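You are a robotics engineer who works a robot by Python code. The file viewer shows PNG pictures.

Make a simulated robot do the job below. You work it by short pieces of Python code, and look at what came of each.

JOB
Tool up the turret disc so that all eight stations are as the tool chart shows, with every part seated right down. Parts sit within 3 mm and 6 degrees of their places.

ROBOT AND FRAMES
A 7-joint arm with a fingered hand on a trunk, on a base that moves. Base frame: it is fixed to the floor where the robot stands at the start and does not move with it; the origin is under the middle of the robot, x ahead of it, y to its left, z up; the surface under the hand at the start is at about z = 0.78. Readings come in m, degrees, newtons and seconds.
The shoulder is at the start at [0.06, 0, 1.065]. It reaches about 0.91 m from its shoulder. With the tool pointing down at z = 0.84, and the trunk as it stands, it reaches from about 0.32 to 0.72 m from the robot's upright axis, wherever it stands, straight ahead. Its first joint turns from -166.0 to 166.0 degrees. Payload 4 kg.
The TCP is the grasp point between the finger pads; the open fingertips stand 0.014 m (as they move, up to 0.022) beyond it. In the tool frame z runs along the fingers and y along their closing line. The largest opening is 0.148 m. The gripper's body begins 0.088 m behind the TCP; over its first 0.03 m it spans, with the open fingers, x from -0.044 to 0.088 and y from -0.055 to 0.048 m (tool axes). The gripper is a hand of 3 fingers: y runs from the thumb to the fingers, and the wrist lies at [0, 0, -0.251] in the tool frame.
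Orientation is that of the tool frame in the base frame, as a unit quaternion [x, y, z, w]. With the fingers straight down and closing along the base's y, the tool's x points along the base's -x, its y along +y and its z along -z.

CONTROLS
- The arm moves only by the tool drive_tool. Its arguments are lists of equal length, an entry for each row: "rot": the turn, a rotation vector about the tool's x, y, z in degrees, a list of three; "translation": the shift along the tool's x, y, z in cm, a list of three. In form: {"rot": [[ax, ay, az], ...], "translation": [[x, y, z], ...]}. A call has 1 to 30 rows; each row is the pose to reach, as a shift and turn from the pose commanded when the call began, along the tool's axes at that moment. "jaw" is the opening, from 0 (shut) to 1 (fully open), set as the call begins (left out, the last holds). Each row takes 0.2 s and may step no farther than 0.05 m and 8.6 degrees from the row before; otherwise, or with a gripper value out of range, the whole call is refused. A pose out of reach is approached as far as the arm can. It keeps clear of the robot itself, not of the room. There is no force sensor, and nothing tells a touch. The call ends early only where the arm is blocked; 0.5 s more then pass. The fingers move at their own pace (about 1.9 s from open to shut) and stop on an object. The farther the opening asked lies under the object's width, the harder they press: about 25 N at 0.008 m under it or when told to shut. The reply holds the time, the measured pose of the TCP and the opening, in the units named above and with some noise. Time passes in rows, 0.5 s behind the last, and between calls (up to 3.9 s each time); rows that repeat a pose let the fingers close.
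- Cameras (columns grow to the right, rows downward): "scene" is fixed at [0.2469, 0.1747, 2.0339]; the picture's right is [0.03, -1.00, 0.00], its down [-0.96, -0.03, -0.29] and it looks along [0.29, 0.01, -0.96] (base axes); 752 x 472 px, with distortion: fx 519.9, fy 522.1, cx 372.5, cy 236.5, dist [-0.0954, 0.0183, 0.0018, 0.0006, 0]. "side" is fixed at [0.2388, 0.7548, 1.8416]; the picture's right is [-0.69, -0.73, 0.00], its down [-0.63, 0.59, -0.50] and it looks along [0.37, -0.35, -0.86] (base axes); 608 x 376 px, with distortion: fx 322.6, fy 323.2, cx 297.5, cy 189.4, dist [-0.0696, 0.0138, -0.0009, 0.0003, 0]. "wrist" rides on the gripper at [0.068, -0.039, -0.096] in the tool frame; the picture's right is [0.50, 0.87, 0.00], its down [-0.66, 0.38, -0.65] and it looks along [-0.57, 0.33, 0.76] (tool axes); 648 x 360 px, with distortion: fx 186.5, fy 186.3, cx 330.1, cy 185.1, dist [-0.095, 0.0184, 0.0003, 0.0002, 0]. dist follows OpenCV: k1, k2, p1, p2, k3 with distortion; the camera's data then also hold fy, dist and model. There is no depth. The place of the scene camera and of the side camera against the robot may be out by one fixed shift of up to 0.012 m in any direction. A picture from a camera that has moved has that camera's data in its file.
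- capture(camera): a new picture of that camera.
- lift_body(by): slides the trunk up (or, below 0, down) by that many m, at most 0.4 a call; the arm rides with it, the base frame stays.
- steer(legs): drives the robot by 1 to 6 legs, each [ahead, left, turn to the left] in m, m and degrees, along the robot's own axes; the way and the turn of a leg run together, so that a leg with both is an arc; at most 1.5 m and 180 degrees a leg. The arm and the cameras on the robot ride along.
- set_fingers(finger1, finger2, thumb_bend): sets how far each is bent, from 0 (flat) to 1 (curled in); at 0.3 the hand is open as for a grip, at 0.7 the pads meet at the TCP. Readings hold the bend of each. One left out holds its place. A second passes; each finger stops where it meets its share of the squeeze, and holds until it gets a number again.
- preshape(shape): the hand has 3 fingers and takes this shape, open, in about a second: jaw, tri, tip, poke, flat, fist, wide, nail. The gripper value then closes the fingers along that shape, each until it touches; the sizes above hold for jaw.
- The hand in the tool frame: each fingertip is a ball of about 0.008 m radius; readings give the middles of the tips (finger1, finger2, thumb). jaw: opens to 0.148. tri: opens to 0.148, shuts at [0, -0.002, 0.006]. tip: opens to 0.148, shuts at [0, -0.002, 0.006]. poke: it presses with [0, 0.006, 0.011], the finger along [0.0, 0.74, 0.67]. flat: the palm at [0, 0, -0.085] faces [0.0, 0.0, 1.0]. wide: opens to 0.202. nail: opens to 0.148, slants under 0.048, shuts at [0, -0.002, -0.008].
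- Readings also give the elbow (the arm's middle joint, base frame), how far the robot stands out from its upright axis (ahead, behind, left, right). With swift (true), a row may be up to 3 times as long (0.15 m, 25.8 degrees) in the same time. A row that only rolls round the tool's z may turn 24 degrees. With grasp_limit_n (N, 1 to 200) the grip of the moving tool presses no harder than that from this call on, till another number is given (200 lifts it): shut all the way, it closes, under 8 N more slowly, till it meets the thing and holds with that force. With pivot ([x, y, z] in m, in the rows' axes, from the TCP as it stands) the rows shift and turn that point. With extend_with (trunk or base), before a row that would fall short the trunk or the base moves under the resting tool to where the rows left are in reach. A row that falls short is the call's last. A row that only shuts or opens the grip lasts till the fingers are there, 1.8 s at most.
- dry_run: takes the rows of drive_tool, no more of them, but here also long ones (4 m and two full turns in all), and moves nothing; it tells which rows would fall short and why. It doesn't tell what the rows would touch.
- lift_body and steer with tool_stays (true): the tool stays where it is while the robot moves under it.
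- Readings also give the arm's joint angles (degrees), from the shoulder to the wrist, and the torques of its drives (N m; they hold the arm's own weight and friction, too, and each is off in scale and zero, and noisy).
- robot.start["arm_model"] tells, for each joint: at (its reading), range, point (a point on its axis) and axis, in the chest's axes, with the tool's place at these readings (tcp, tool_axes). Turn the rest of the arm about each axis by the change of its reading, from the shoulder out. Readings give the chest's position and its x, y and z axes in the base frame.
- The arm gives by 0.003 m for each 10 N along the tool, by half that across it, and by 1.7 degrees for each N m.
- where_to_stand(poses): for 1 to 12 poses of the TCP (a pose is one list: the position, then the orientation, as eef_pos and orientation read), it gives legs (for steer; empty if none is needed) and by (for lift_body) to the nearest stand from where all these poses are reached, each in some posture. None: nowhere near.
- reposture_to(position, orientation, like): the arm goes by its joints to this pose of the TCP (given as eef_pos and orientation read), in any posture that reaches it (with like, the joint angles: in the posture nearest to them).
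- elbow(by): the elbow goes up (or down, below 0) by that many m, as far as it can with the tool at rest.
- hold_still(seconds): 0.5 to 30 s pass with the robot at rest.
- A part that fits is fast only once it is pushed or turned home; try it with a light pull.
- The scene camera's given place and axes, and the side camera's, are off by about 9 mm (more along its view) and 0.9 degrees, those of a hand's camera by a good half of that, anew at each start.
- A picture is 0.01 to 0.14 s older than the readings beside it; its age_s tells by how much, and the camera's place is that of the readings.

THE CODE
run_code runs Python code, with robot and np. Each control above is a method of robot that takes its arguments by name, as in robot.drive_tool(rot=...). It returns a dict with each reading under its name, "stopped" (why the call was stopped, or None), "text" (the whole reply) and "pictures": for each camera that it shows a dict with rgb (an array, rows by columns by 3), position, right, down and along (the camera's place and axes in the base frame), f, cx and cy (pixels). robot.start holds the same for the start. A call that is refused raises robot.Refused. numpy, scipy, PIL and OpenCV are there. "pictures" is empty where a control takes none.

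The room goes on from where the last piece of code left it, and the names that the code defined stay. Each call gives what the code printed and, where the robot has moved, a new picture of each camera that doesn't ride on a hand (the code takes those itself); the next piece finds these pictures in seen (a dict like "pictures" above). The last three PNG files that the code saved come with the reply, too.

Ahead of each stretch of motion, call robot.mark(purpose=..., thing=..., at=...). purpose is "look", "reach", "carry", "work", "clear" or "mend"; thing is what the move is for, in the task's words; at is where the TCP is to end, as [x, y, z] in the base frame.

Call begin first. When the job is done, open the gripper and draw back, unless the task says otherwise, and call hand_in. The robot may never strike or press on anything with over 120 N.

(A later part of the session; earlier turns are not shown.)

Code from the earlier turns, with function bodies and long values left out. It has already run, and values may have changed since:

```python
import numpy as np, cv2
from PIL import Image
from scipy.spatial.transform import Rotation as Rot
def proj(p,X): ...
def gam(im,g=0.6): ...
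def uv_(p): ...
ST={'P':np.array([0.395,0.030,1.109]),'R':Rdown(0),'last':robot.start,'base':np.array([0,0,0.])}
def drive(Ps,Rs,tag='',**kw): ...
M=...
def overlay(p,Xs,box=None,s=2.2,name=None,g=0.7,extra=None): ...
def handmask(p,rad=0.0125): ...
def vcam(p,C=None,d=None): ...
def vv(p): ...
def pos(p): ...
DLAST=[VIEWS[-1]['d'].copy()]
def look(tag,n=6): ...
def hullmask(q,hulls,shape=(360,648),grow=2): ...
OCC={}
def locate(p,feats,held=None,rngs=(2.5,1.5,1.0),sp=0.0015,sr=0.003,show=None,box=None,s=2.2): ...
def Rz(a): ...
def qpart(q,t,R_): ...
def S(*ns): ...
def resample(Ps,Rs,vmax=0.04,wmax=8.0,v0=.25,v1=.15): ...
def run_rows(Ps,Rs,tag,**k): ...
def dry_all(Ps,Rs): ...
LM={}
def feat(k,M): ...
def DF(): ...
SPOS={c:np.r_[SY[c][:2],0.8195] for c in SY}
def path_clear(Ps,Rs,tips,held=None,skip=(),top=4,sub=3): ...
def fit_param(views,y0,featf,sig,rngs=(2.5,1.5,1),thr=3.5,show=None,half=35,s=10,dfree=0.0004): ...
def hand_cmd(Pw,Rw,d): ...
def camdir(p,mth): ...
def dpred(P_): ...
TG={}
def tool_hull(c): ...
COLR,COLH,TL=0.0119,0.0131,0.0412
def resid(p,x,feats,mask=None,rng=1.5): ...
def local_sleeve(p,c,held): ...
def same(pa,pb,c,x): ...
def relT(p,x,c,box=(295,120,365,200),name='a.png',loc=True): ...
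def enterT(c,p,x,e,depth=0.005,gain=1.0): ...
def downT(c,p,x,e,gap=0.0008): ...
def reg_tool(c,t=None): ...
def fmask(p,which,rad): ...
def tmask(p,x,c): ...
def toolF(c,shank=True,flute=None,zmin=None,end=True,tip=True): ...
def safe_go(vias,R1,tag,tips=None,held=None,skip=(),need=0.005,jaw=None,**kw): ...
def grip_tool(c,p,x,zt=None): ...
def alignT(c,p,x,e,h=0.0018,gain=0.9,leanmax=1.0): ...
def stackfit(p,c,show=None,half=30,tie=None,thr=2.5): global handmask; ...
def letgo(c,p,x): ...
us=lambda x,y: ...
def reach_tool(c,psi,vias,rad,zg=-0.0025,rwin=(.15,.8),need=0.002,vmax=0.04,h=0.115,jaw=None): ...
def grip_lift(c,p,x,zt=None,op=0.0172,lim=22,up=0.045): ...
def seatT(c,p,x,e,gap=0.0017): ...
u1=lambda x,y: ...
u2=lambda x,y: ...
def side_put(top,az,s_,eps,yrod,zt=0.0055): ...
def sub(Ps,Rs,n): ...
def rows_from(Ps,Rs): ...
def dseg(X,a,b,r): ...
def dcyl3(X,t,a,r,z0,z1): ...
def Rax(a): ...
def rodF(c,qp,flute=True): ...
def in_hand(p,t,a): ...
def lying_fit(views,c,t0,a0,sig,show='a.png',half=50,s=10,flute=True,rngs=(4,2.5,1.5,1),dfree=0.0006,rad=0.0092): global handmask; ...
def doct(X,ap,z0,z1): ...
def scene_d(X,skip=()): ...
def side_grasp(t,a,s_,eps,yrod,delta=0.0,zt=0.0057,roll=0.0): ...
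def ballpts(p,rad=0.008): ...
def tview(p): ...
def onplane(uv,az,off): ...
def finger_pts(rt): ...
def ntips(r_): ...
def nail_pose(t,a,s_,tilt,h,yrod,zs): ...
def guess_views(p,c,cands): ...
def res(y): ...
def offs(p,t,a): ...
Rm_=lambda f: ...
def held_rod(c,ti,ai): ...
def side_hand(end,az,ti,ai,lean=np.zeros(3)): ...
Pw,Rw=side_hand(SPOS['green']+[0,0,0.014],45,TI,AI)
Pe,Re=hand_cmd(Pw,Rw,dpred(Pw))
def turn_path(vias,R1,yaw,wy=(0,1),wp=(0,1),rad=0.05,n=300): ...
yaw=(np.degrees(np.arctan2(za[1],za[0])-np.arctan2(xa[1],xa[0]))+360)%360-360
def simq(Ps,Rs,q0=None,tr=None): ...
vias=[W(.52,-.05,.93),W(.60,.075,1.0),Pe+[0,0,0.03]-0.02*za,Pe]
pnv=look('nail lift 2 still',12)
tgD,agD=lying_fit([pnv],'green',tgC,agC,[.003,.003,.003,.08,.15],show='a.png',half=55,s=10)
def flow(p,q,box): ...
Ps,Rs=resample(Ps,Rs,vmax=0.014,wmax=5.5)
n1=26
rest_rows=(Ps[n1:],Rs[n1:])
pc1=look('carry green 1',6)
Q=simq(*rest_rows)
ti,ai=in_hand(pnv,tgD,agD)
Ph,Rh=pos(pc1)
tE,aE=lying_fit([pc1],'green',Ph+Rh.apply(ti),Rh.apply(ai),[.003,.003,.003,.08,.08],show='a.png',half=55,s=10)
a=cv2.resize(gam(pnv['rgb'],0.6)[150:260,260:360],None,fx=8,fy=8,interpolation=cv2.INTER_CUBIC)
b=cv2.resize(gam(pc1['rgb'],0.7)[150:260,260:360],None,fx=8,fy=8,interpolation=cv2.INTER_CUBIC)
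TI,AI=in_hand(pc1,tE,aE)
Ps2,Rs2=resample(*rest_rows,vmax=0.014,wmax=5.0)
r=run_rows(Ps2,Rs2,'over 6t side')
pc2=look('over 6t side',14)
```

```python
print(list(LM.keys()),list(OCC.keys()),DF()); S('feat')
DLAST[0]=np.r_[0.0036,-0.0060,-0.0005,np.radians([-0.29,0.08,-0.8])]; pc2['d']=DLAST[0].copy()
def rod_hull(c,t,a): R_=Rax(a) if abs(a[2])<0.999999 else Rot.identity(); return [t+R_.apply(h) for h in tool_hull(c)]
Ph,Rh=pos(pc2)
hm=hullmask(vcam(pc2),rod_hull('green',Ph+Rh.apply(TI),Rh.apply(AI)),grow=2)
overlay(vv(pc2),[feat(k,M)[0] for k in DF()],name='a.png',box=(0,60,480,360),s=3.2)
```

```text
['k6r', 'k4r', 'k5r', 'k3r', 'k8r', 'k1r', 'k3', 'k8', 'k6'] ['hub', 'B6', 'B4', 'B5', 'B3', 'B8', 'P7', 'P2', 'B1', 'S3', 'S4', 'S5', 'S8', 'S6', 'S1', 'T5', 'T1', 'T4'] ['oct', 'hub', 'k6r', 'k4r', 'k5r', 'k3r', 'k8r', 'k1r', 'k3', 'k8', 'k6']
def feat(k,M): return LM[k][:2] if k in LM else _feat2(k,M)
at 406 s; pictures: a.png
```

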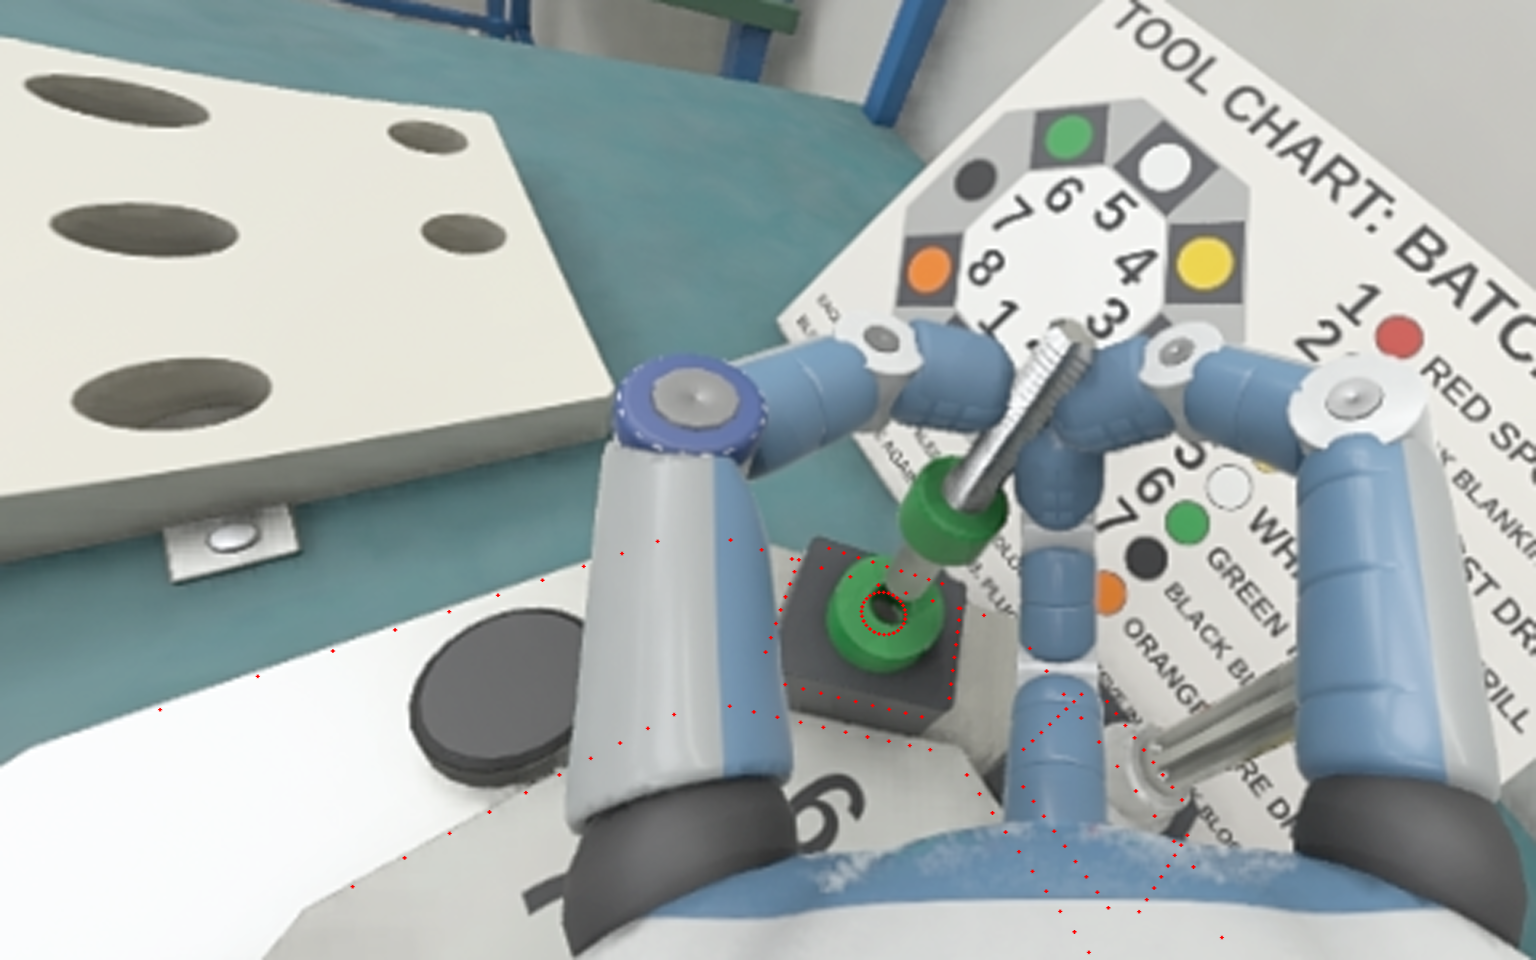

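```python
print({k:np.round(uv_(v),4) for k,v in TG.items()})
FT=DF()+['t%d'%i for i in range(1,9)]
hm=hullmask(vcam(pc2),rod_hull('green',Ph+Rh.apply(TI),Rh.apply(AI)),grow=2)
locate(pc2,FT,held=hm,rngs=(4,2.5,1.5,1),sp=0.004,sr=0.006,show='a.png',box=(0,60,480,360),s=3.2)
Ph,Rh=pos(pc2)
_Rax=globals().get('_Rax',Rax)
def rod_fit(p,c,ti,ai,sig=(.003,.003,.003,.05,.05),show='b.png',half=55,s=10,mrad=0.0092,rngs=(2.5,1.5,1),drop=(),extra_mask=None,thr=3.5):
    """the held rod in the hand's frame, from one picture"""
    global handmask
    Ph,Rh=pos(p); h=np.array([0,1.,0]); h=h-(h@ai)*ai; h/=np.linalg.norm(h); w=np.cross(ai,h)
    def pose(y): a=ai+y[3]*h+y[4]*w; return ti+y[:3],a/np.linalg.norm(a)
    def FF(q,y):
        t,a=pose(y); R_=Rh*Rax(a); t=Ph+Rh.apply(t)
        return {k:(t+R_.apply(f[0]),R_.apply(f[1]),f[2],f[3]) for k,f in rodF(c,qpart(q,t,R_),True).items() if k not in drop}
    hm_=handmask; handmask=lambda p_,r_=0: hm_(p_,mrad)
    try: y=fit_param([p],np.zeros(5),FF,list(sig),rngs=rngs,show=show,half=half,s=s,thr=thr)
    finally: handmask=hm_
    t,a=pose(y); print(' in hand',np.round(t*1000,2),np.round(a,4),'end',np.round((t-TL*a)*1000,2)); return t,a
TI2,AI2=rod_fit(pc2,'green',TI,AI)
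def end_rel(p,c,ti,ai):
    Ph,Rh=pos(p); t=Ph+Rh.apply(ti); a=Rh.apply(ai)
    hm=hullmask(vcam(p),[Ph+Rh.apply(ti+Rax(ai).apply(h)) for h in tool_hull(c)],grow=1)
    sh=local_sleeve(p,c,hm); e=t-TL*a-SPOS[c]-sh; cd=camdir(p,SPOS[c]); lat=np.cross([0,0,1.],cd); los=(t-TL*a)-vcam(p)['position']; los/=np.linalg.norm(los)
    print(' end-bore',np.round(e*1000,2),'toward cam %.2f side %.2f'%(e@cd*1000,e@lat*1000),'lean deg',np.round(np.degrees(a[:2]),2),'los',np.round(los,3)); return e,sh
e,sh=end_rel(pc2,'green',TI2,AI2)
```

```text
{}
Traceback (most recent call last):
  File "code95", line 3, in feat
    def feat(k,M): return LM[k][:2] if k in LM else _feat2(k,M)
                                                    ~~~~~~^^^^^
  File "code60", line 6, in feat
    return _feat1(k,M)
  File "code24", line 8, in feat
    return _feat0(k,M)
  File "code12", line 26, in feat
    return circ([M[k+'x'],M[k+'y'],M['sz']],M['rs'])
                 ~^^^^^^^
KeyError: 't1x'
at 406 s; pictures: none, as the robot has not moved
```

```python
import linecache,re
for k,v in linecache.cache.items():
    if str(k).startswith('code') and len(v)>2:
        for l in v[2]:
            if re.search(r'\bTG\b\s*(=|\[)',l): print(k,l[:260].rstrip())
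print({k:round(float(v),4) for k,v in M.items()})
```

```text
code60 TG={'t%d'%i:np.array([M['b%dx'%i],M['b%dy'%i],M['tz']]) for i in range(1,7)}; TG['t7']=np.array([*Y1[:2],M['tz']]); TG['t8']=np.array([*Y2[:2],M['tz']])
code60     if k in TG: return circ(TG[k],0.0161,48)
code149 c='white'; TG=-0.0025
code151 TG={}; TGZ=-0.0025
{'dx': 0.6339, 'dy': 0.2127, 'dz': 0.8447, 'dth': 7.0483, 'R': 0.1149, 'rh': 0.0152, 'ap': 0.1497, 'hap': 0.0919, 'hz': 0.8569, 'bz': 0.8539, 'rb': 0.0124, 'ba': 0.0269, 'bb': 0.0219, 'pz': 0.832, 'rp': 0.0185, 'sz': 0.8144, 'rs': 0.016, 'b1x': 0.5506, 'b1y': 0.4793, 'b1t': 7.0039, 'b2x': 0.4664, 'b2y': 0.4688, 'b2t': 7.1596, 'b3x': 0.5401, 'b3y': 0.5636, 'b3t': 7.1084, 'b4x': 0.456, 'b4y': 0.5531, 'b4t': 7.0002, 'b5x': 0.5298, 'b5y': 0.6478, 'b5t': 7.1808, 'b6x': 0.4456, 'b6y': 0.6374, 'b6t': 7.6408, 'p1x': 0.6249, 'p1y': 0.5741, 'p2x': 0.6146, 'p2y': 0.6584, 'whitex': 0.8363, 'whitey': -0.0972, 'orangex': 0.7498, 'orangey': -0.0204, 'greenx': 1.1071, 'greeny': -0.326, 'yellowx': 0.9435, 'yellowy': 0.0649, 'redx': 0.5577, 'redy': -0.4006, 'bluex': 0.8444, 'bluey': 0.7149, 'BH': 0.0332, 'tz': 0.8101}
at 406 s; pictures: none, as the robot has not moved
```

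```python
TG={'t%d'%i:np.array([M['b%dx'%i],M['b%dy'%i],M['tz']]) for i in range(1,7)}; TG['t7']=np.array([M['p1x'],M['p1y'],M['tz']]); TG['t8']=np.array([M['p2x'],M['p2y'],M['tz']])
pc2['d']=DLAST[0].copy()
locate(pc2,FT,held=hm,rngs=(4,2.5,1.5,1),sp=0.004,sr=0.006,show='a.png',box=(0,60,480,360),s=3.2)
Ph,Rh=pos(pc2)
def rod_fit(p,c,ti,ai,sig=(.003,.003,.003,.05,.05),show='b.png',half=55,s=10,mrad=0.0092,rngs=(2.5,1.5,1),drop=(),thr=3.5):
    """the held rod in the hand's frame, from one picture"""
    global handmask
    Ph,Rh=pos(p); h=np.array([0,1.,0]); h=h-(h@ai)*ai; h/=np.linalg.norm(h); w=np.cross(ai,h)
    def pose(y): a=ai+y[3]*h+y[4]*w; return ti+y[:3],a/np.linalg.norm(a)
    def FF(q,y):
        t,a=pose(y); R_=Rh*Rax(a); t=Ph+Rh.apply(t)
        return {k:(t+R_.apply(f[0]),R_.apply(f[1]),f[2],f[3]) for k,f in rodF(c,qpart(q,t,R_),True).items() if k not in drop}
    hm_=handmask; handmask=lambda p_,r_=0: hm_(p_,mrad)
    try: y=fit_param([p],np.zeros(5),FF,list(sig),rngs=rngs,show=show,half=half,s=s,thr=thr)
    finally: handmask=hm_
    t,a=pose(y); print(' in hand',np.round(t*1000,2),np.round(a,4),'end',np.round((t-TL*a)*1000,2)); return t,a
TI2,AI2=rod_fit(pc2,'green',TI,AI)
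def end_rel(p,c,ti,ai):
    Ph,Rh=pos(p); t=Ph+Rh.apply(ti); a=Rh.apply(ai)
    hm=hullmask(vcam(p),[Ph+Rh.apply(ti+Rax(ai).apply(h)) for h in tool_hull(c)],grow=1)
    sh=local_sleeve(p,c,hm); e=t-TL*a-SPOS[c]-sh; cd=camdir(p,SPOS[c]); lat=np.cross([0,0,1.],cd); los=(t-TL*a)-vcam(p)['position']; los/=np.linalg.norm(los)
    print(' end-bore',np.round(e*1000,2),'toward cam %.2f side %.2f'%(e@cd*1000,e@lat*1000),'lean deg',np.round(np.degrees(a[:2]),2),'los',np.round(los,3)); return e,sh
e,sh=end_rel(pc2,'green',TI2,AI2)
```

```text
hand off mm [ 0.75 -7.22 -1.41] deg [-0.3  -0.03 -0.92] n 284 med 0.11 sd [0.27 0.13 0.31] [0.03 0.08 0.03]
 y [ 0.88 -0.31 -1.38 -0.8  12.79] 
 sd [0.34 0.15 0.32 3.9  5.71] med 0.15
  {(0, 'ct_n'): (9, -0.26), (0, 'cb_n'): (14, 0.18), (0, 'ct_f'): (12, 0.08), (0, 'cs0'): (5, 0.17), (0, 'cs1'): (4, 0.18), (0, 't0'): (6, -0.08), (0, 't1'): (7, 0.03), (0, 'end'): (12, -0.05), (0, 'f0'): (1, 0.37), (0, 'f1'): (3, -0.75), (0, 'tip'): (9, -0.08)}
 in hand [-29.75  -5.71  -7.52] [ 0.9999 -0.0012  0.0169] end [-70.94  -5.66  -8.22]
 local sleeve shift [0.24 0.15] {'bore': (25, -0.05), 'near': (24, -0.16), 'bot': (22, 0.25)}
 end-bore [-1.11  0.13 14.39] toward cam 0.90 side -0.66 lean deg [0.29 1.11] los [ 0.482  0.28  -0.83 ]
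at 406 s; pictures: a.png, b.png
```

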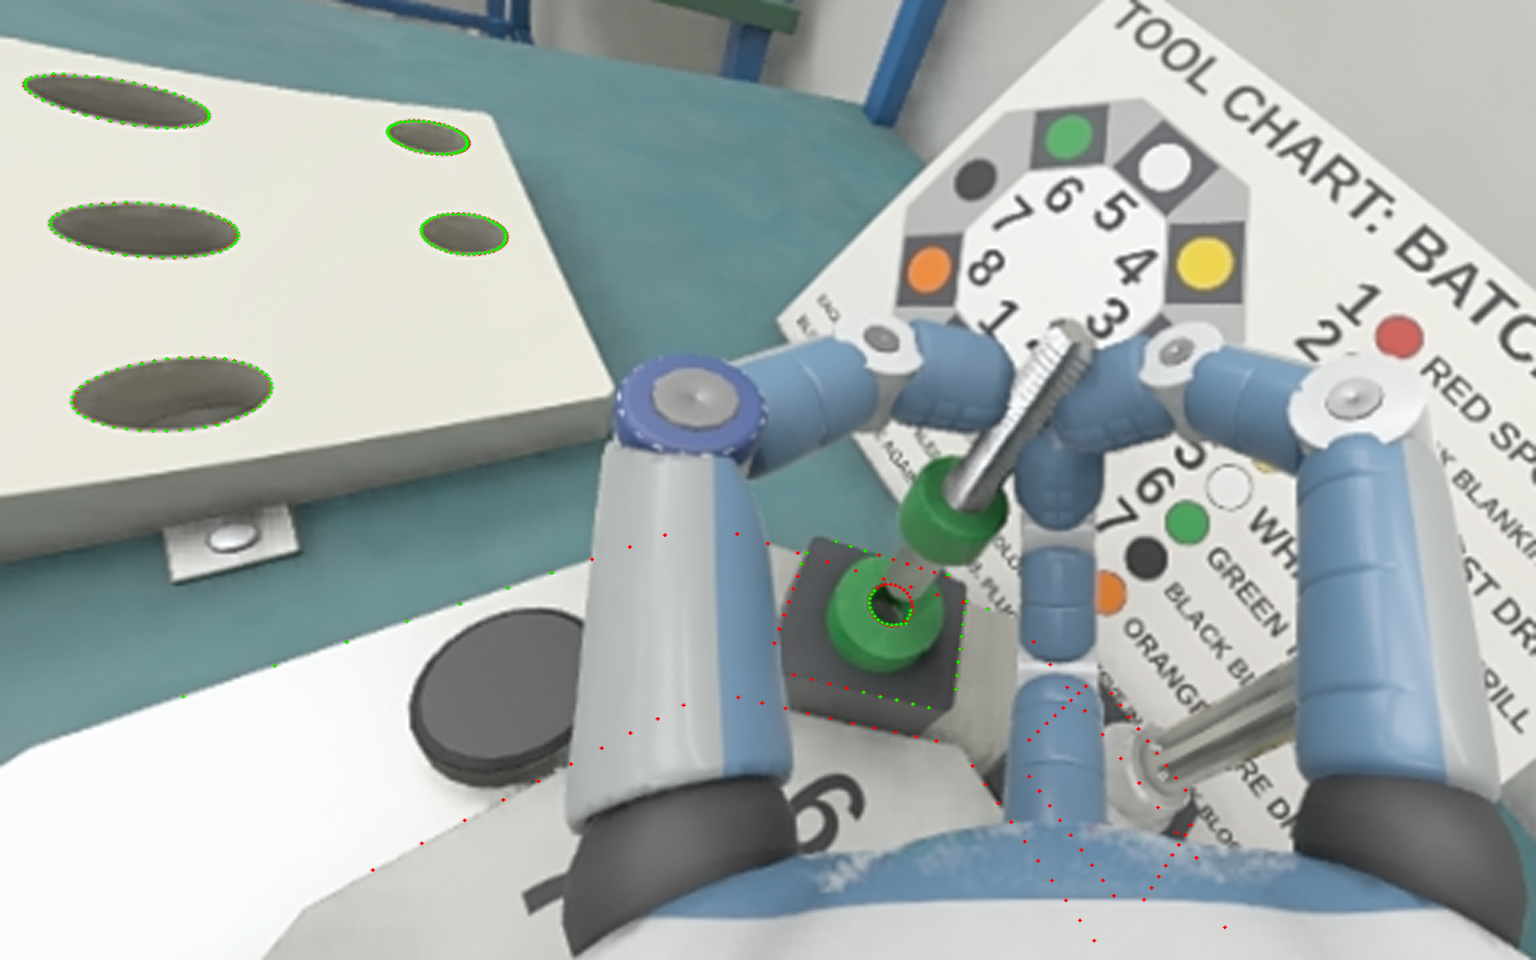

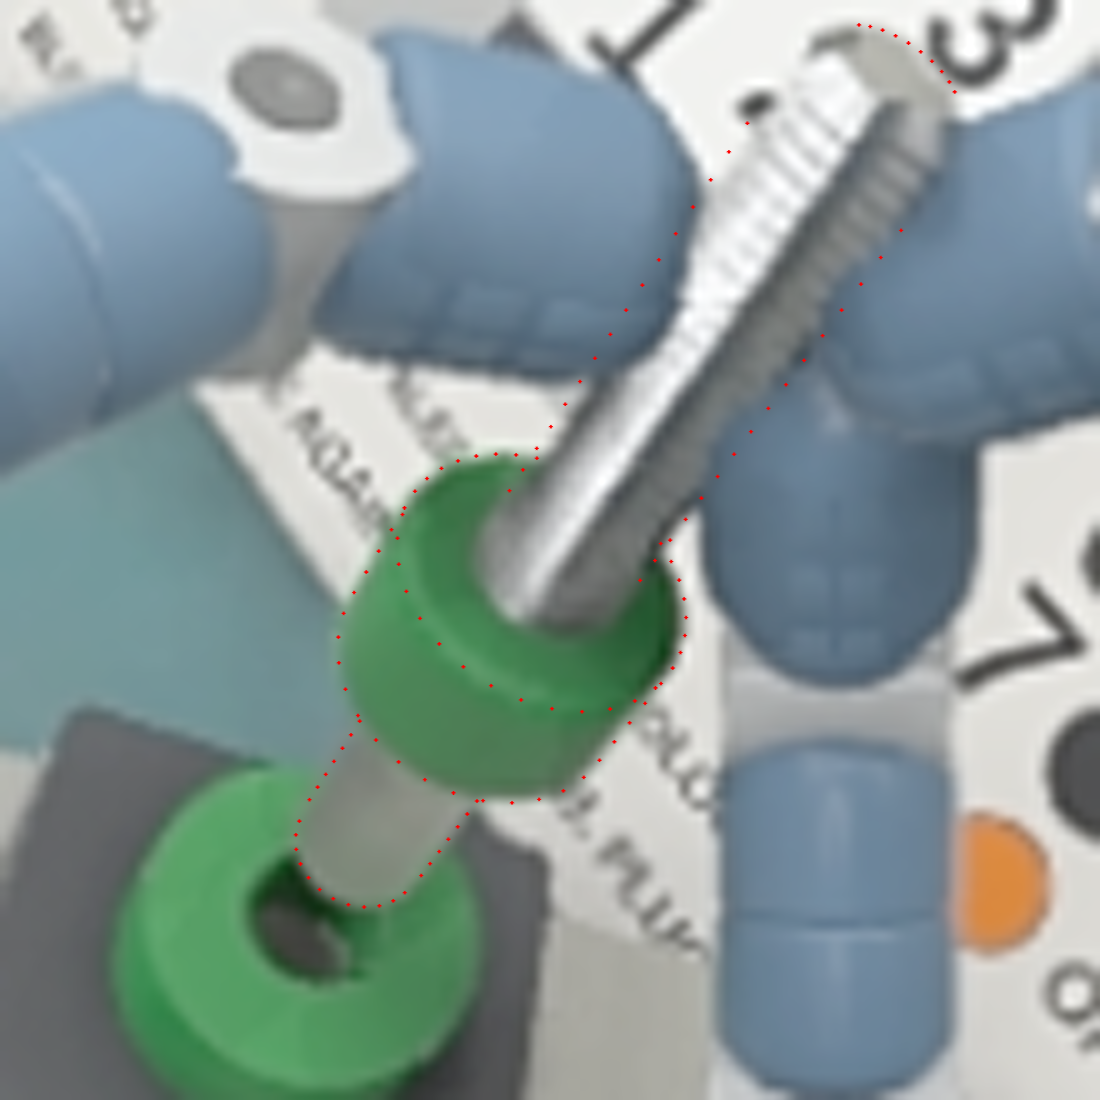

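```python
def los_of(p,X): v=X-vcam(p)['position']; return v/np.linalg.norm(v)
mouth=SPOS['green']+sh
Ph,Rh=pos(pc2); los=los_of(pc2,Ph+Rh.apply(TI2-TL*AI2))
Pw,Rw=side_hand(mouth-0.0045*los,45,TI2,AI2); Pc,Rc=hand_cmd(Pw,Rw,pc2['d'])
print(np.round((Pc-ST['P'])*1000,2),np.degrees((Rc*ST['R'].inv()).as_rotvec()).round(2))
P0,R0=ST['P'].copy(),ST['R']; sl=lambda f: Rot.from_rotvec((Rc*R0.inv()).as_rotvec()*f)*R0
r=drive([P0+(Pc-P0)*[f1,f1,f2] for f1,f2 in ((.5,.3),(.9,.65),(1,.9),(1,1))],[sl(.5),sl(.9),Rc,Rc],'align 6t side')
def side_meas(tag,c,ti,ai,box=None,n=14):
    p=look(tag,n); Ph,Rh=pos(p)
    hm=hullmask(vcam(p),[Ph+Rh.apply(ti+Rax(ai).apply(h)) for h in tool_hull(c)],grow=2)
    locate(p,FT,held=hm,rngs=(2.5,1.5,1),sp=0.002,sr=0.004)
    t,a=rod_fit(p,c,ti,ai,sig=(.0015,.0015,.0015,.03,.03))
    e,sh=end_rel(p,c,t,a); Ph,Rh=pos(p)
    q=vv(p); c0=proj(q,SPOS[c])[0]; box=(int(c0[0])-25,int(c0[1])-32,int(c0[0])+30,int(c0[1])+23)
    R_=Rh*Rax(a); tw=Ph+Rh.apply(t); Xs=[tw+R_.apply(f[0][f[3]]) for k,f in rodF(c,qpart(vcam(p),tw,R_),True).items() if k in('t0','t1','end','cb_n')]
    A=overlay(q,p['sF'],box=box,s=15,g=.6,extra=proj(q,np.vstack(Xs))); B=overlay(q,[],box=box,s=15,g=.6); Image.fromarray(np.hstack([A,B])).save('a.png')
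    los=los_of(p,SPOS[c]); print(' across the line of sight mm',np.round((e-(e@los)*los)*1000,2),'along %.2f'%(e@los*1000))
    return p,t,a,e,sh
pa1,TI3,AI3,e,sh=side_meas('align 6t side','green',TI2,AI2)
```

```text
[ -1.43  -2.77 -10.56] [ 1.12 -0.28  0.02]
align 6t side t 407.3 pos [0.7133 0.3056 0.9635] err mm [ 2.7 -5.7 -2.2] deg [-0.1  -0.07 -0.78] open 0.0093 stopped None
   q [-20.7, 86.2, 58.2, 92.7, -29.7, -50.9, 44.5] tq [0.31, -17.99, 7.56, -0.95, -0.78, -0.97, 0.06] trunk [-0.561, 0.029]
 hand off mm [ 1.11 -6.82 -1.43] deg [-0.06 -0.15 -0.94] n 264 med 0.09 sd [0.25 0.15 0.28] [0.03 0.07 0.03]
 y [-0.06 -0.07  0.08 -7.02 -7.25] 
 sd [0.32 0.13 0.29 3.63 5.31] med 0.15
  {(0, 'ct_n'): (8, -0.08), (0, 'cb_n'): (14, 0.1), (0, 'ct_f'): (12, 0.17), (0, 'cs0'): (5, 0.02), (0, 'cs1'): (5, 0.04), (0, 't0'): (7, 0.03), (0, 't1'): (7, -0.31), (0, 'end'): (10, 0.01), (0, 'f0'): (2, 0.08), (0, 'f1'): (3, -0.23), (0, 'tip'): (9, -0.04)}
 in hand [-29.81  -5.77  -7.44] [ 0.9999 -0.0082  0.0097] end [-71.    -5.44  -7.84]
 local sleeve shift [0.5 0.2] {'near': (19, -0.15), 'bot': (24, 0.09)}
 end-bore [-1.5  -0.44  3.65] toward cam 1.51 side -0.41 lean deg [-0.69 -0.32] los [ 0.489  0.3   -0.819]
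 across the line of sight mm [0.37 0.7  0.47] along -3.86
at 407 s; pictures: scene, side, b.png, a.png
```

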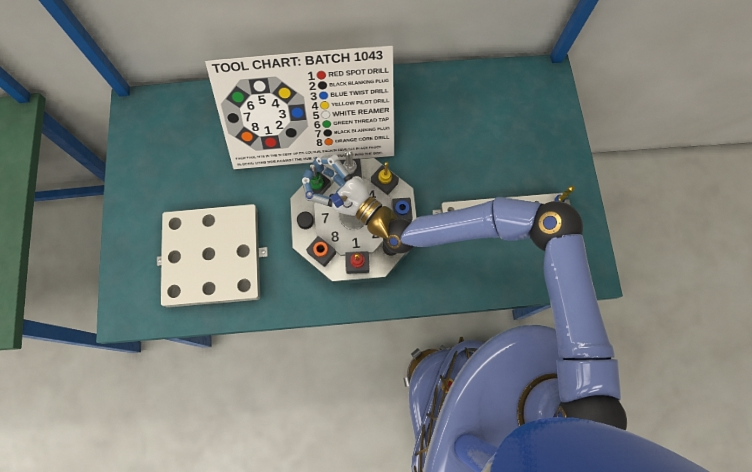

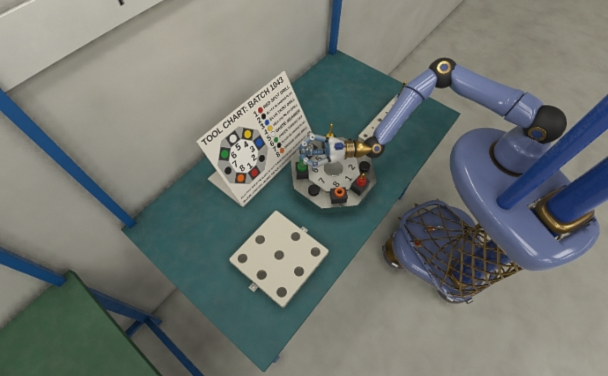

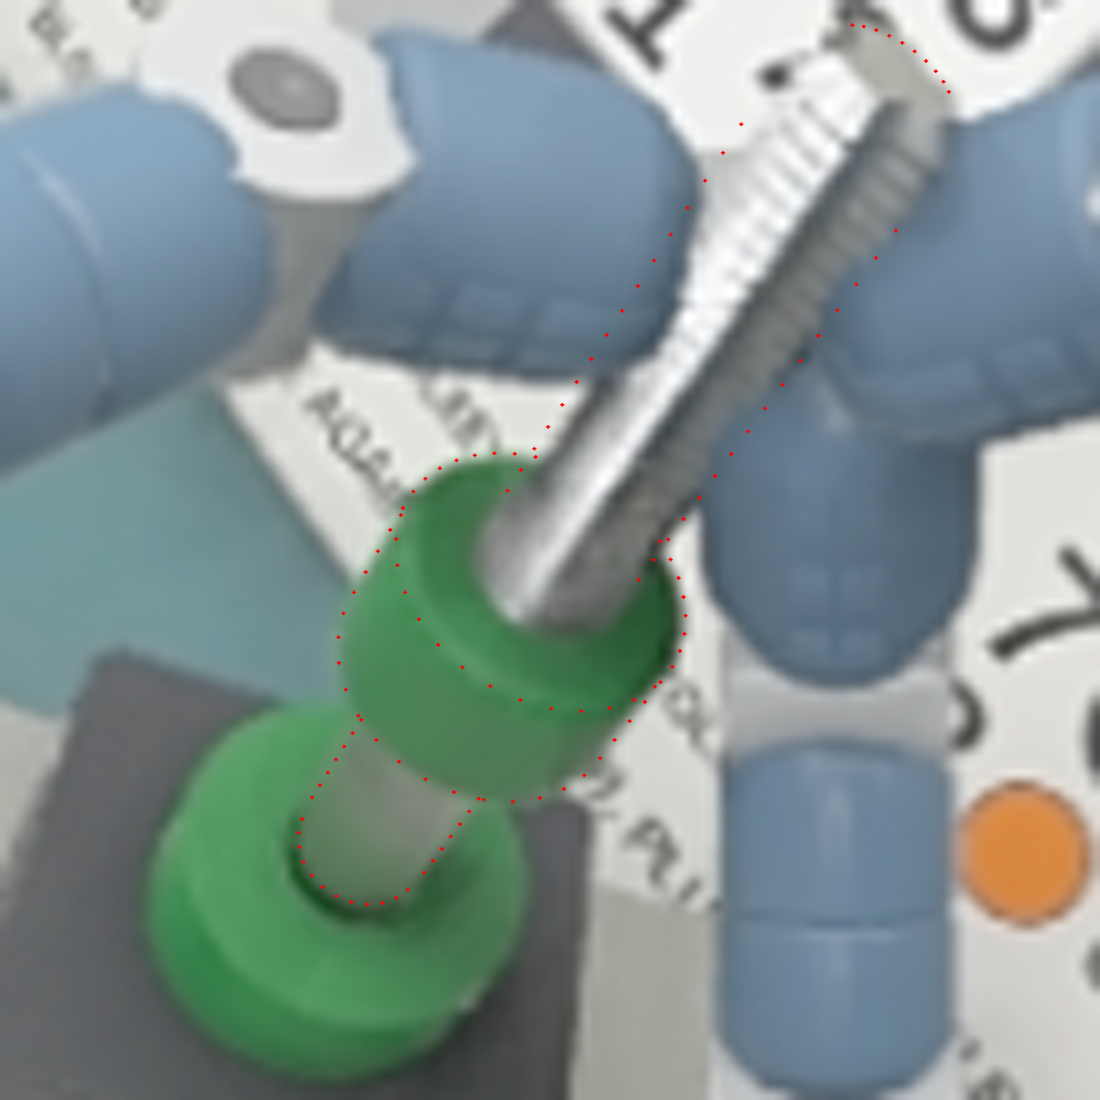

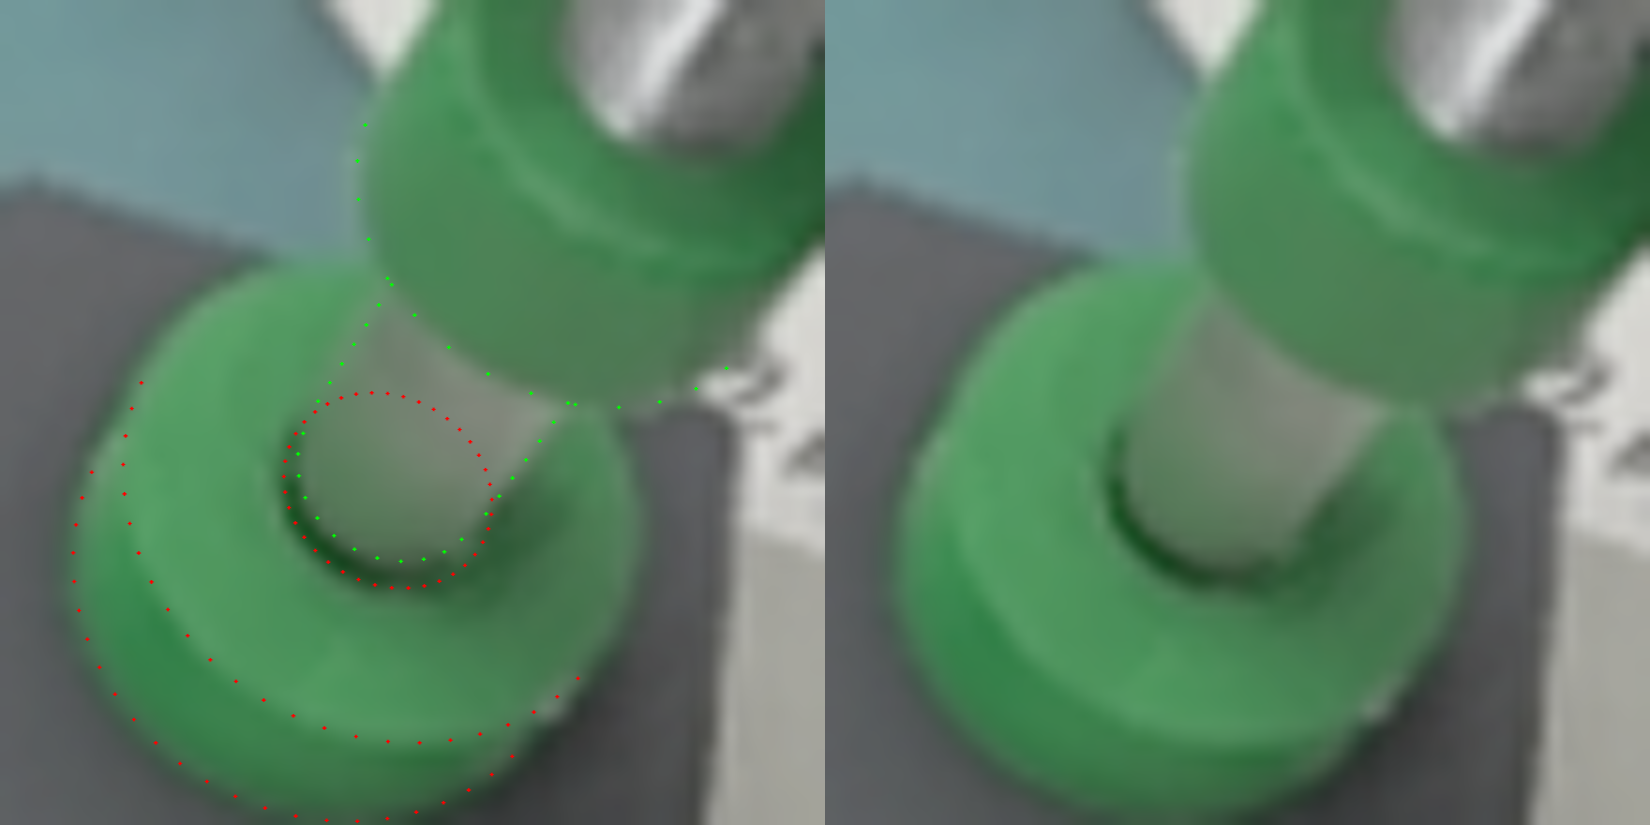

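```python
e0=np.array([-1.37,-0.41,3.65])*1e-3; los=los_of(pa1,SPOS['green']); lh=los*[1,1,0]
wp=[-0.0032*los,-0.0016*los,0*los,0.0011*los,0.0012*lh+[0,0,-0.0022],0.0007*lh+[0,0,-0.0036]]
P0=ST['P'].copy()
r=drive([P0+w-e0 for w in wp],[ST['R']]*len(wp),'enter 6t side'); print(r['fingertips'])
pa2,TI4,AI4,e,sh=side_meas('enter 6t side','green',TI3,AI3)
print('collar',flow(pa1,pa2,(290,207,308,226)))
```

```text
enter 6t side t 408.7 pos [0.7144 0.3063 0.9567] err mm [ 2.1 -5.6 -1.7] deg [-0.07 -0.14 -0.6 ] open 0.0092 stopped None
   q [-21.0, 87.0, 57.9, 91.8, -30.6, -50.9, 44.9] tq [0.32, -17.69, 7.33, -0.94, -0.76, -1.02, 0.07] trunk [-0.561, 0.029]
[[0.0081, 0.0059, -0.01], [-0.0047, 0.0051, -0.0097], [-0.0002, -0.0156, -0.008]]
 hand off mm [ 0.45 -6.8  -0.66] deg [-0.04 -0.19 -0.92] n 257 med 0.10 sd [0.24 0.13 0.25] [0.03 0.07 0.03]
 y [  0.72  -0.09  -0.5   -9.17 -18.09] 
 sd [0.34 0.13 0.3  3.34 5.92] med 0.18
  {(0, 'ct_n'): (10, -0.03), (0, 'cb_n'): (11, -0.04), (0, 'ct_f'): (10, 0.45), (0, 'cs0'): (5, 0.01), (0, 'cs1'): (4, 0.09), (0, 't0'): (6, 0.04), (0, 't1'): (4, -0.25), (0, 'end'): (12, 0.05), (0, 'f0'): (1, -0.45), (0, 'f1'): (3, -0.24), (0, 'tip'): (9, -0.03)}
 in hand [-29.09  -5.86  -7.93] [ 0.9998 -0.0173 -0.0084] end [-70.28  -5.14  -7.59]
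 local sleeve shift [0.45 0.28] {'near': (19, -0.15), 'bot': (24, 0.07)}
 end-bore [ 0.03  0.15 -2.12] toward cam -0.10 side -0.11 lean deg [-1.79 -0.84] los [ 0.493  0.302 -0.816]
 across the line of sight mm [-0.86 -0.39 -0.67] along 1.79
collar (array([0.15, 0.15]), 0.993)
at 409 s; pictures: scene, side, b.png, a.png
```

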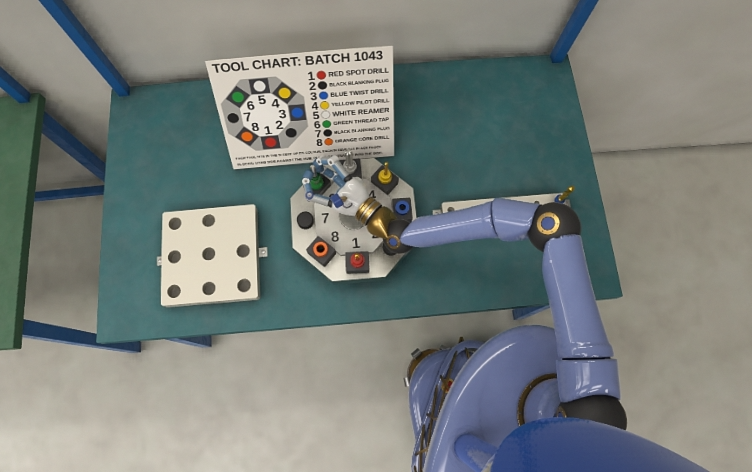

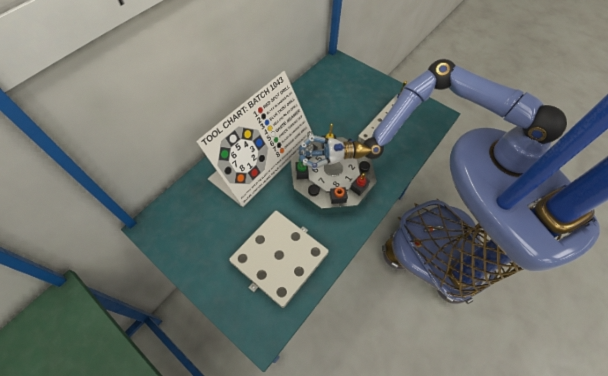

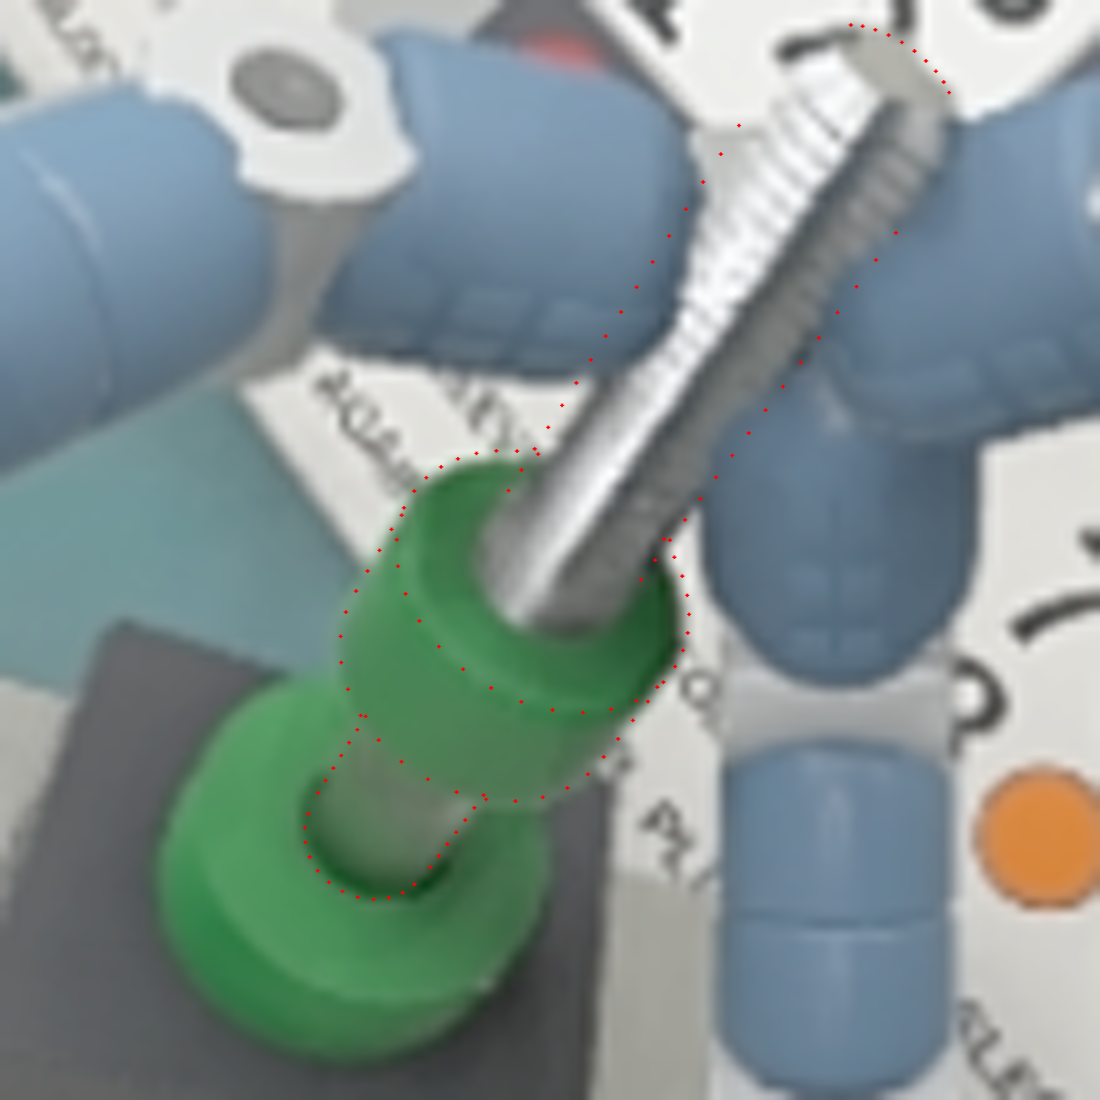

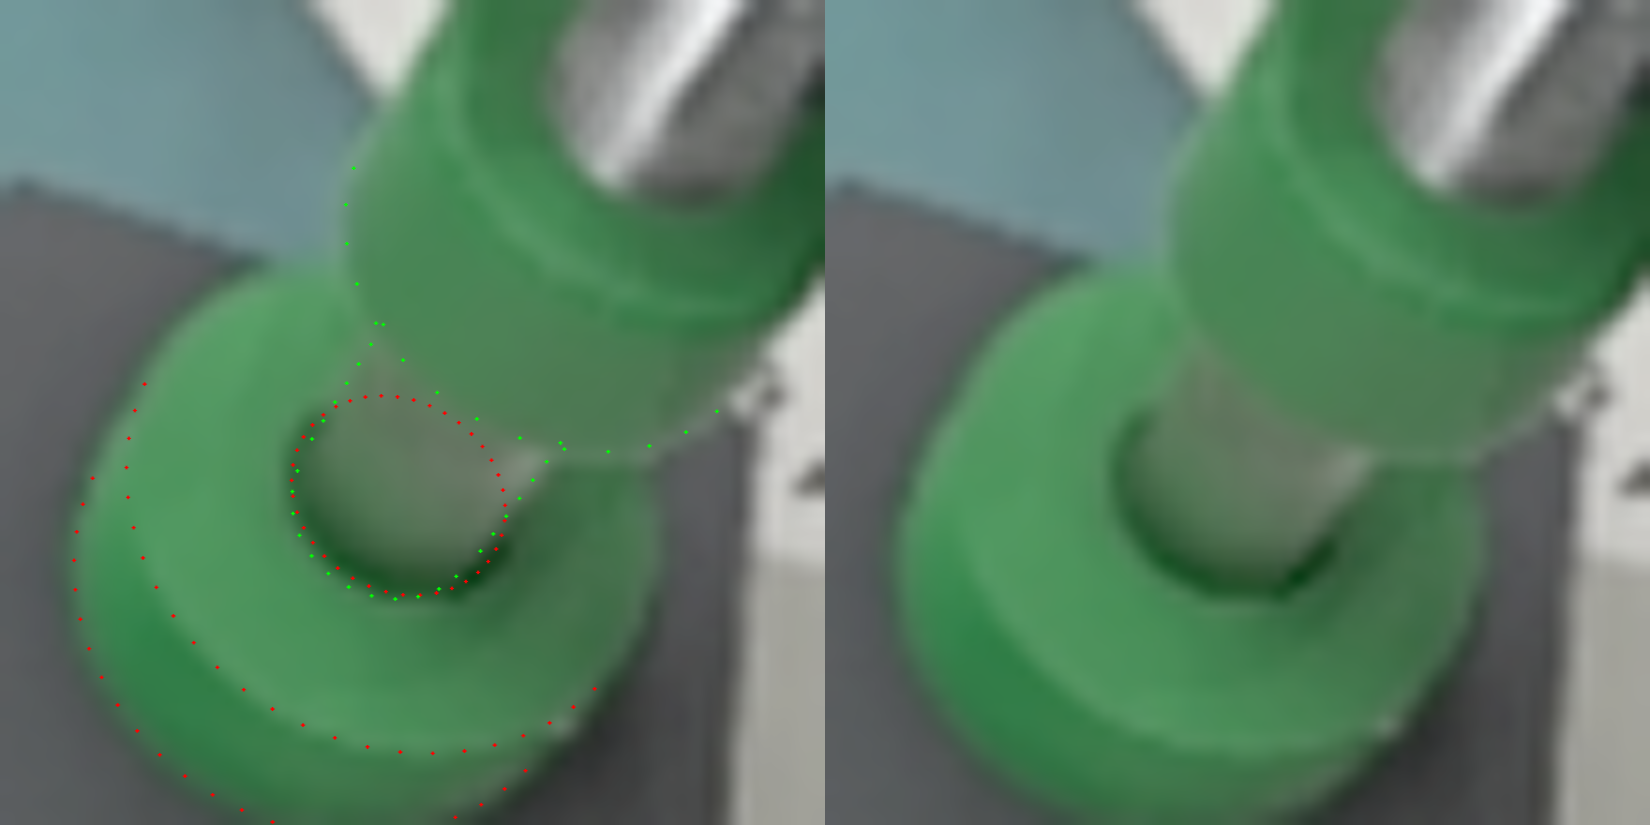

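```python
P0=ST['P'].copy(); Ps=[P0+[-0.0002*f,0,-0.014*f] for f in (.12,.35,.6,.85,1)]
d=pa2['d']; Rt=Rot.from_rotvec(d[3:])*ST['R']
keep=ST['P']; ST['P']=keep+d[:3]
path_clear([a+d[:3] for a in Ps],[Rt]*5,ST['last']['fingertips'],top=5); path_clear([Ps[-1]+d[:3]],[Rt],ntips(0.026),top=5,sub=1); ST['P']=keep
r=drive(Ps,[ST['R']]*5,'down 6t side'); print(r['fingertips'])
pa3=look('down 6t side',10)
print('collar',flow(pa2,pa3,(290,207,308,226)))
Image.fromarray(cv2.resize(gam(pa3['rgb'],0.65)[140:290,230:380],None,fx=7,fy=7,interpolation=cv2.INTER_CUBIC)).save('a.png')
```

```text
clear mm [('B6', np.float64(9.5), 'row 4', 'hand'), ('B5', np.float64(12.0), 'row 4', 'hand'), ('sgreen', np.float64(13.2), 'row 4', 'hand'), ('swhite', np.float64(22.9), 'row 4', 'hand'), ('P2', np.float64(23.4), 'row 4', 'hand')]
  clear mm [('B5', np.float64(4.0), 'row 0', 'hand'), ('B6', np.float64(5.4), 'row 0', 'hand'), ('sgreen', np.float64(8.7), 'row 0', 'hand'), ('swhite', np.float64(17.2), 'row 0', 'hand'), ('hub', np.float64(19.5), 'row 0', 'hand')]
down 6t side t 410.0 pos [0.7155 0.3071 0.9423] err mm [ 3.4 -4.8 -2.1] deg [-0.1  -0.07 -0.78] open 0.0092 stopped None
   q [-21.6, 88.8, 57.2, 90.1, -32.4, -51.0, 45.8] tq [0.26, -18.01, 7.29, -1.02, -0.76, -1.02, 0.11] trunk [-0.561, 0.029]
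[[0.0081, 0.0059, -0.01], [-0.0047, 0.0051, -0.0097], [-0.0002, -0.0156, -0.008]]
collar (array([-0.2 ,  0.44]), 0.992)
at 410 s; pictures: scene, side, a.png
```

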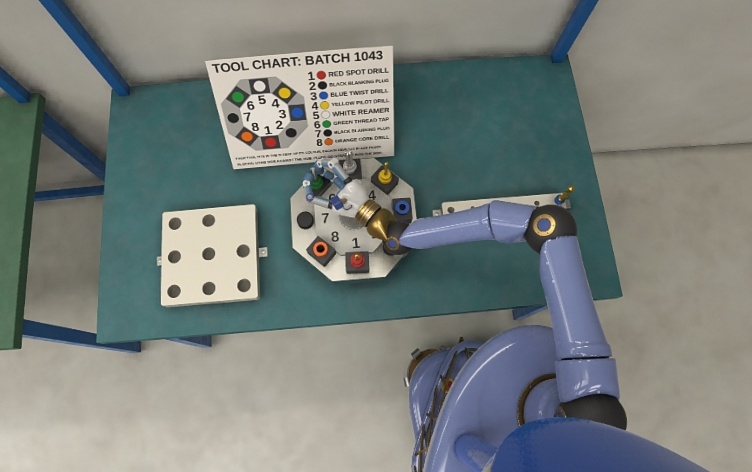

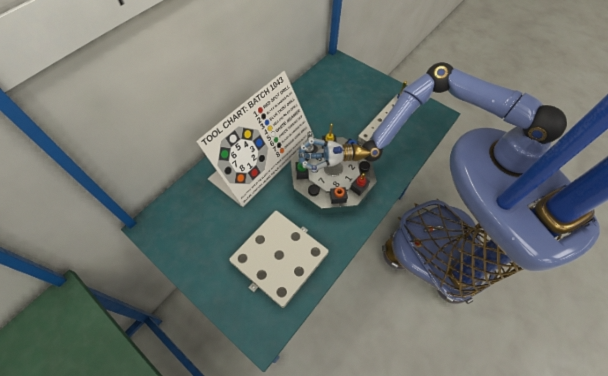

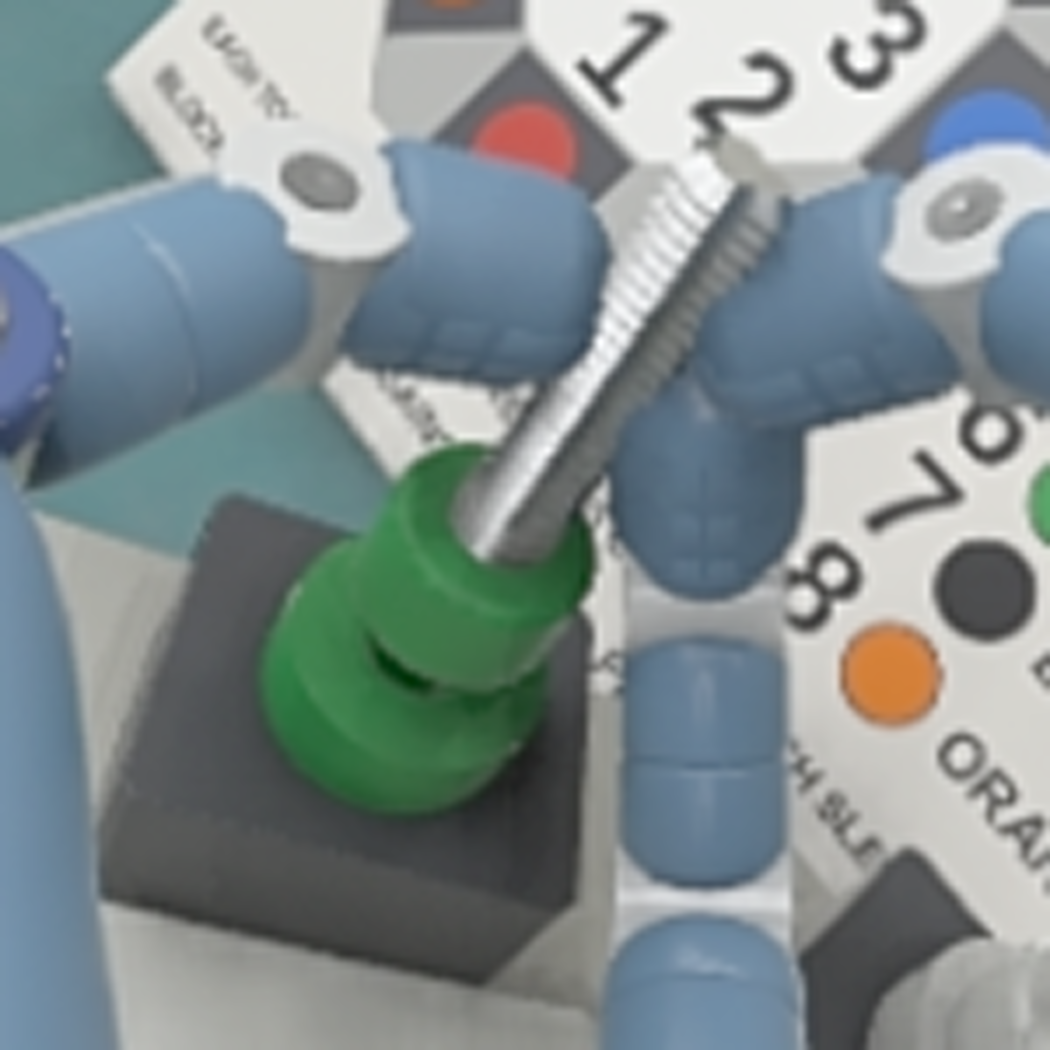

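```python
robot.mark(purpose='clear',thing='green thread tap in station 6',at=(ST['P']+[0,0,0.05]).tolist())
r=drive([ST['P']],[ST['R']],'open 6t side',jaw=0.029/0.148); print(r['fingertips'])
pa4=look('open 6t side',14); reg_tool('green')
locate(pa4,[k for k in FT if k!='k6'],sp=0.002,sr=0.004); pa4['occ']=dict(OCC)
y=stackfit(pa4,'green',show='b.png',tie=.0003)
Image.fromarray(cv2.resize(gam(pa4['rgb'],0.65)[140:290,230:380],None,fx=7,fy=7,interpolation=cv2.INTER_CUBIC)).save('a.png')
```

```text
open 6t side t 411.5 pos [0.7155 0.307  0.9425] err mm [ 3.4 -4.9 -1.9] deg [-0.1  -0.07 -0.78] open 0.0293 stopped None
   q [-21.6, 88.8, 57.2, 90.1, -32.3, -51.0, 45.8] tq [0.39, -17.79, 6.93, -0.73, -0.65, -0.81, 0.05] trunk [-0.561, 0.029]
[[0.019, 0.011, -0.0083], [-0.0197, 0.0122, -0.0088], [0.0004, -0.0227, -0.0081]]
 hand off mm [ 1.22 -6.2  -0.9 ] deg [-0.08 -0.19 -0.95] n 227 med 0.10 sd [0.25 0.16 0.29] [0.04 0.07 0.03]
 y [-0.05  0.02  0.89 -0.07  0.06 -0.29] 
 sd [0.27 0.17 0.49 0.25 0.17 0.41] med 0.21
  {(0, 'sn'): (20, -0.27), (0, 'sb'): (24, 0.14), (0, 'sf'): (19, -0.01), (0, 'ss0'): (5, -0.1), (0, 'ss1'): (5, -0.14), (0, 'tn'): (13, 0.11), (0, 'tf'): (18, 0.01), (0, 'tb'): (14, -0.36), (0, 'ts0'): (5, 0.34), (0, 'ts1'): (1, 0.8)}
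at 412 s; pictures: scene, side, b.png, a.png
```

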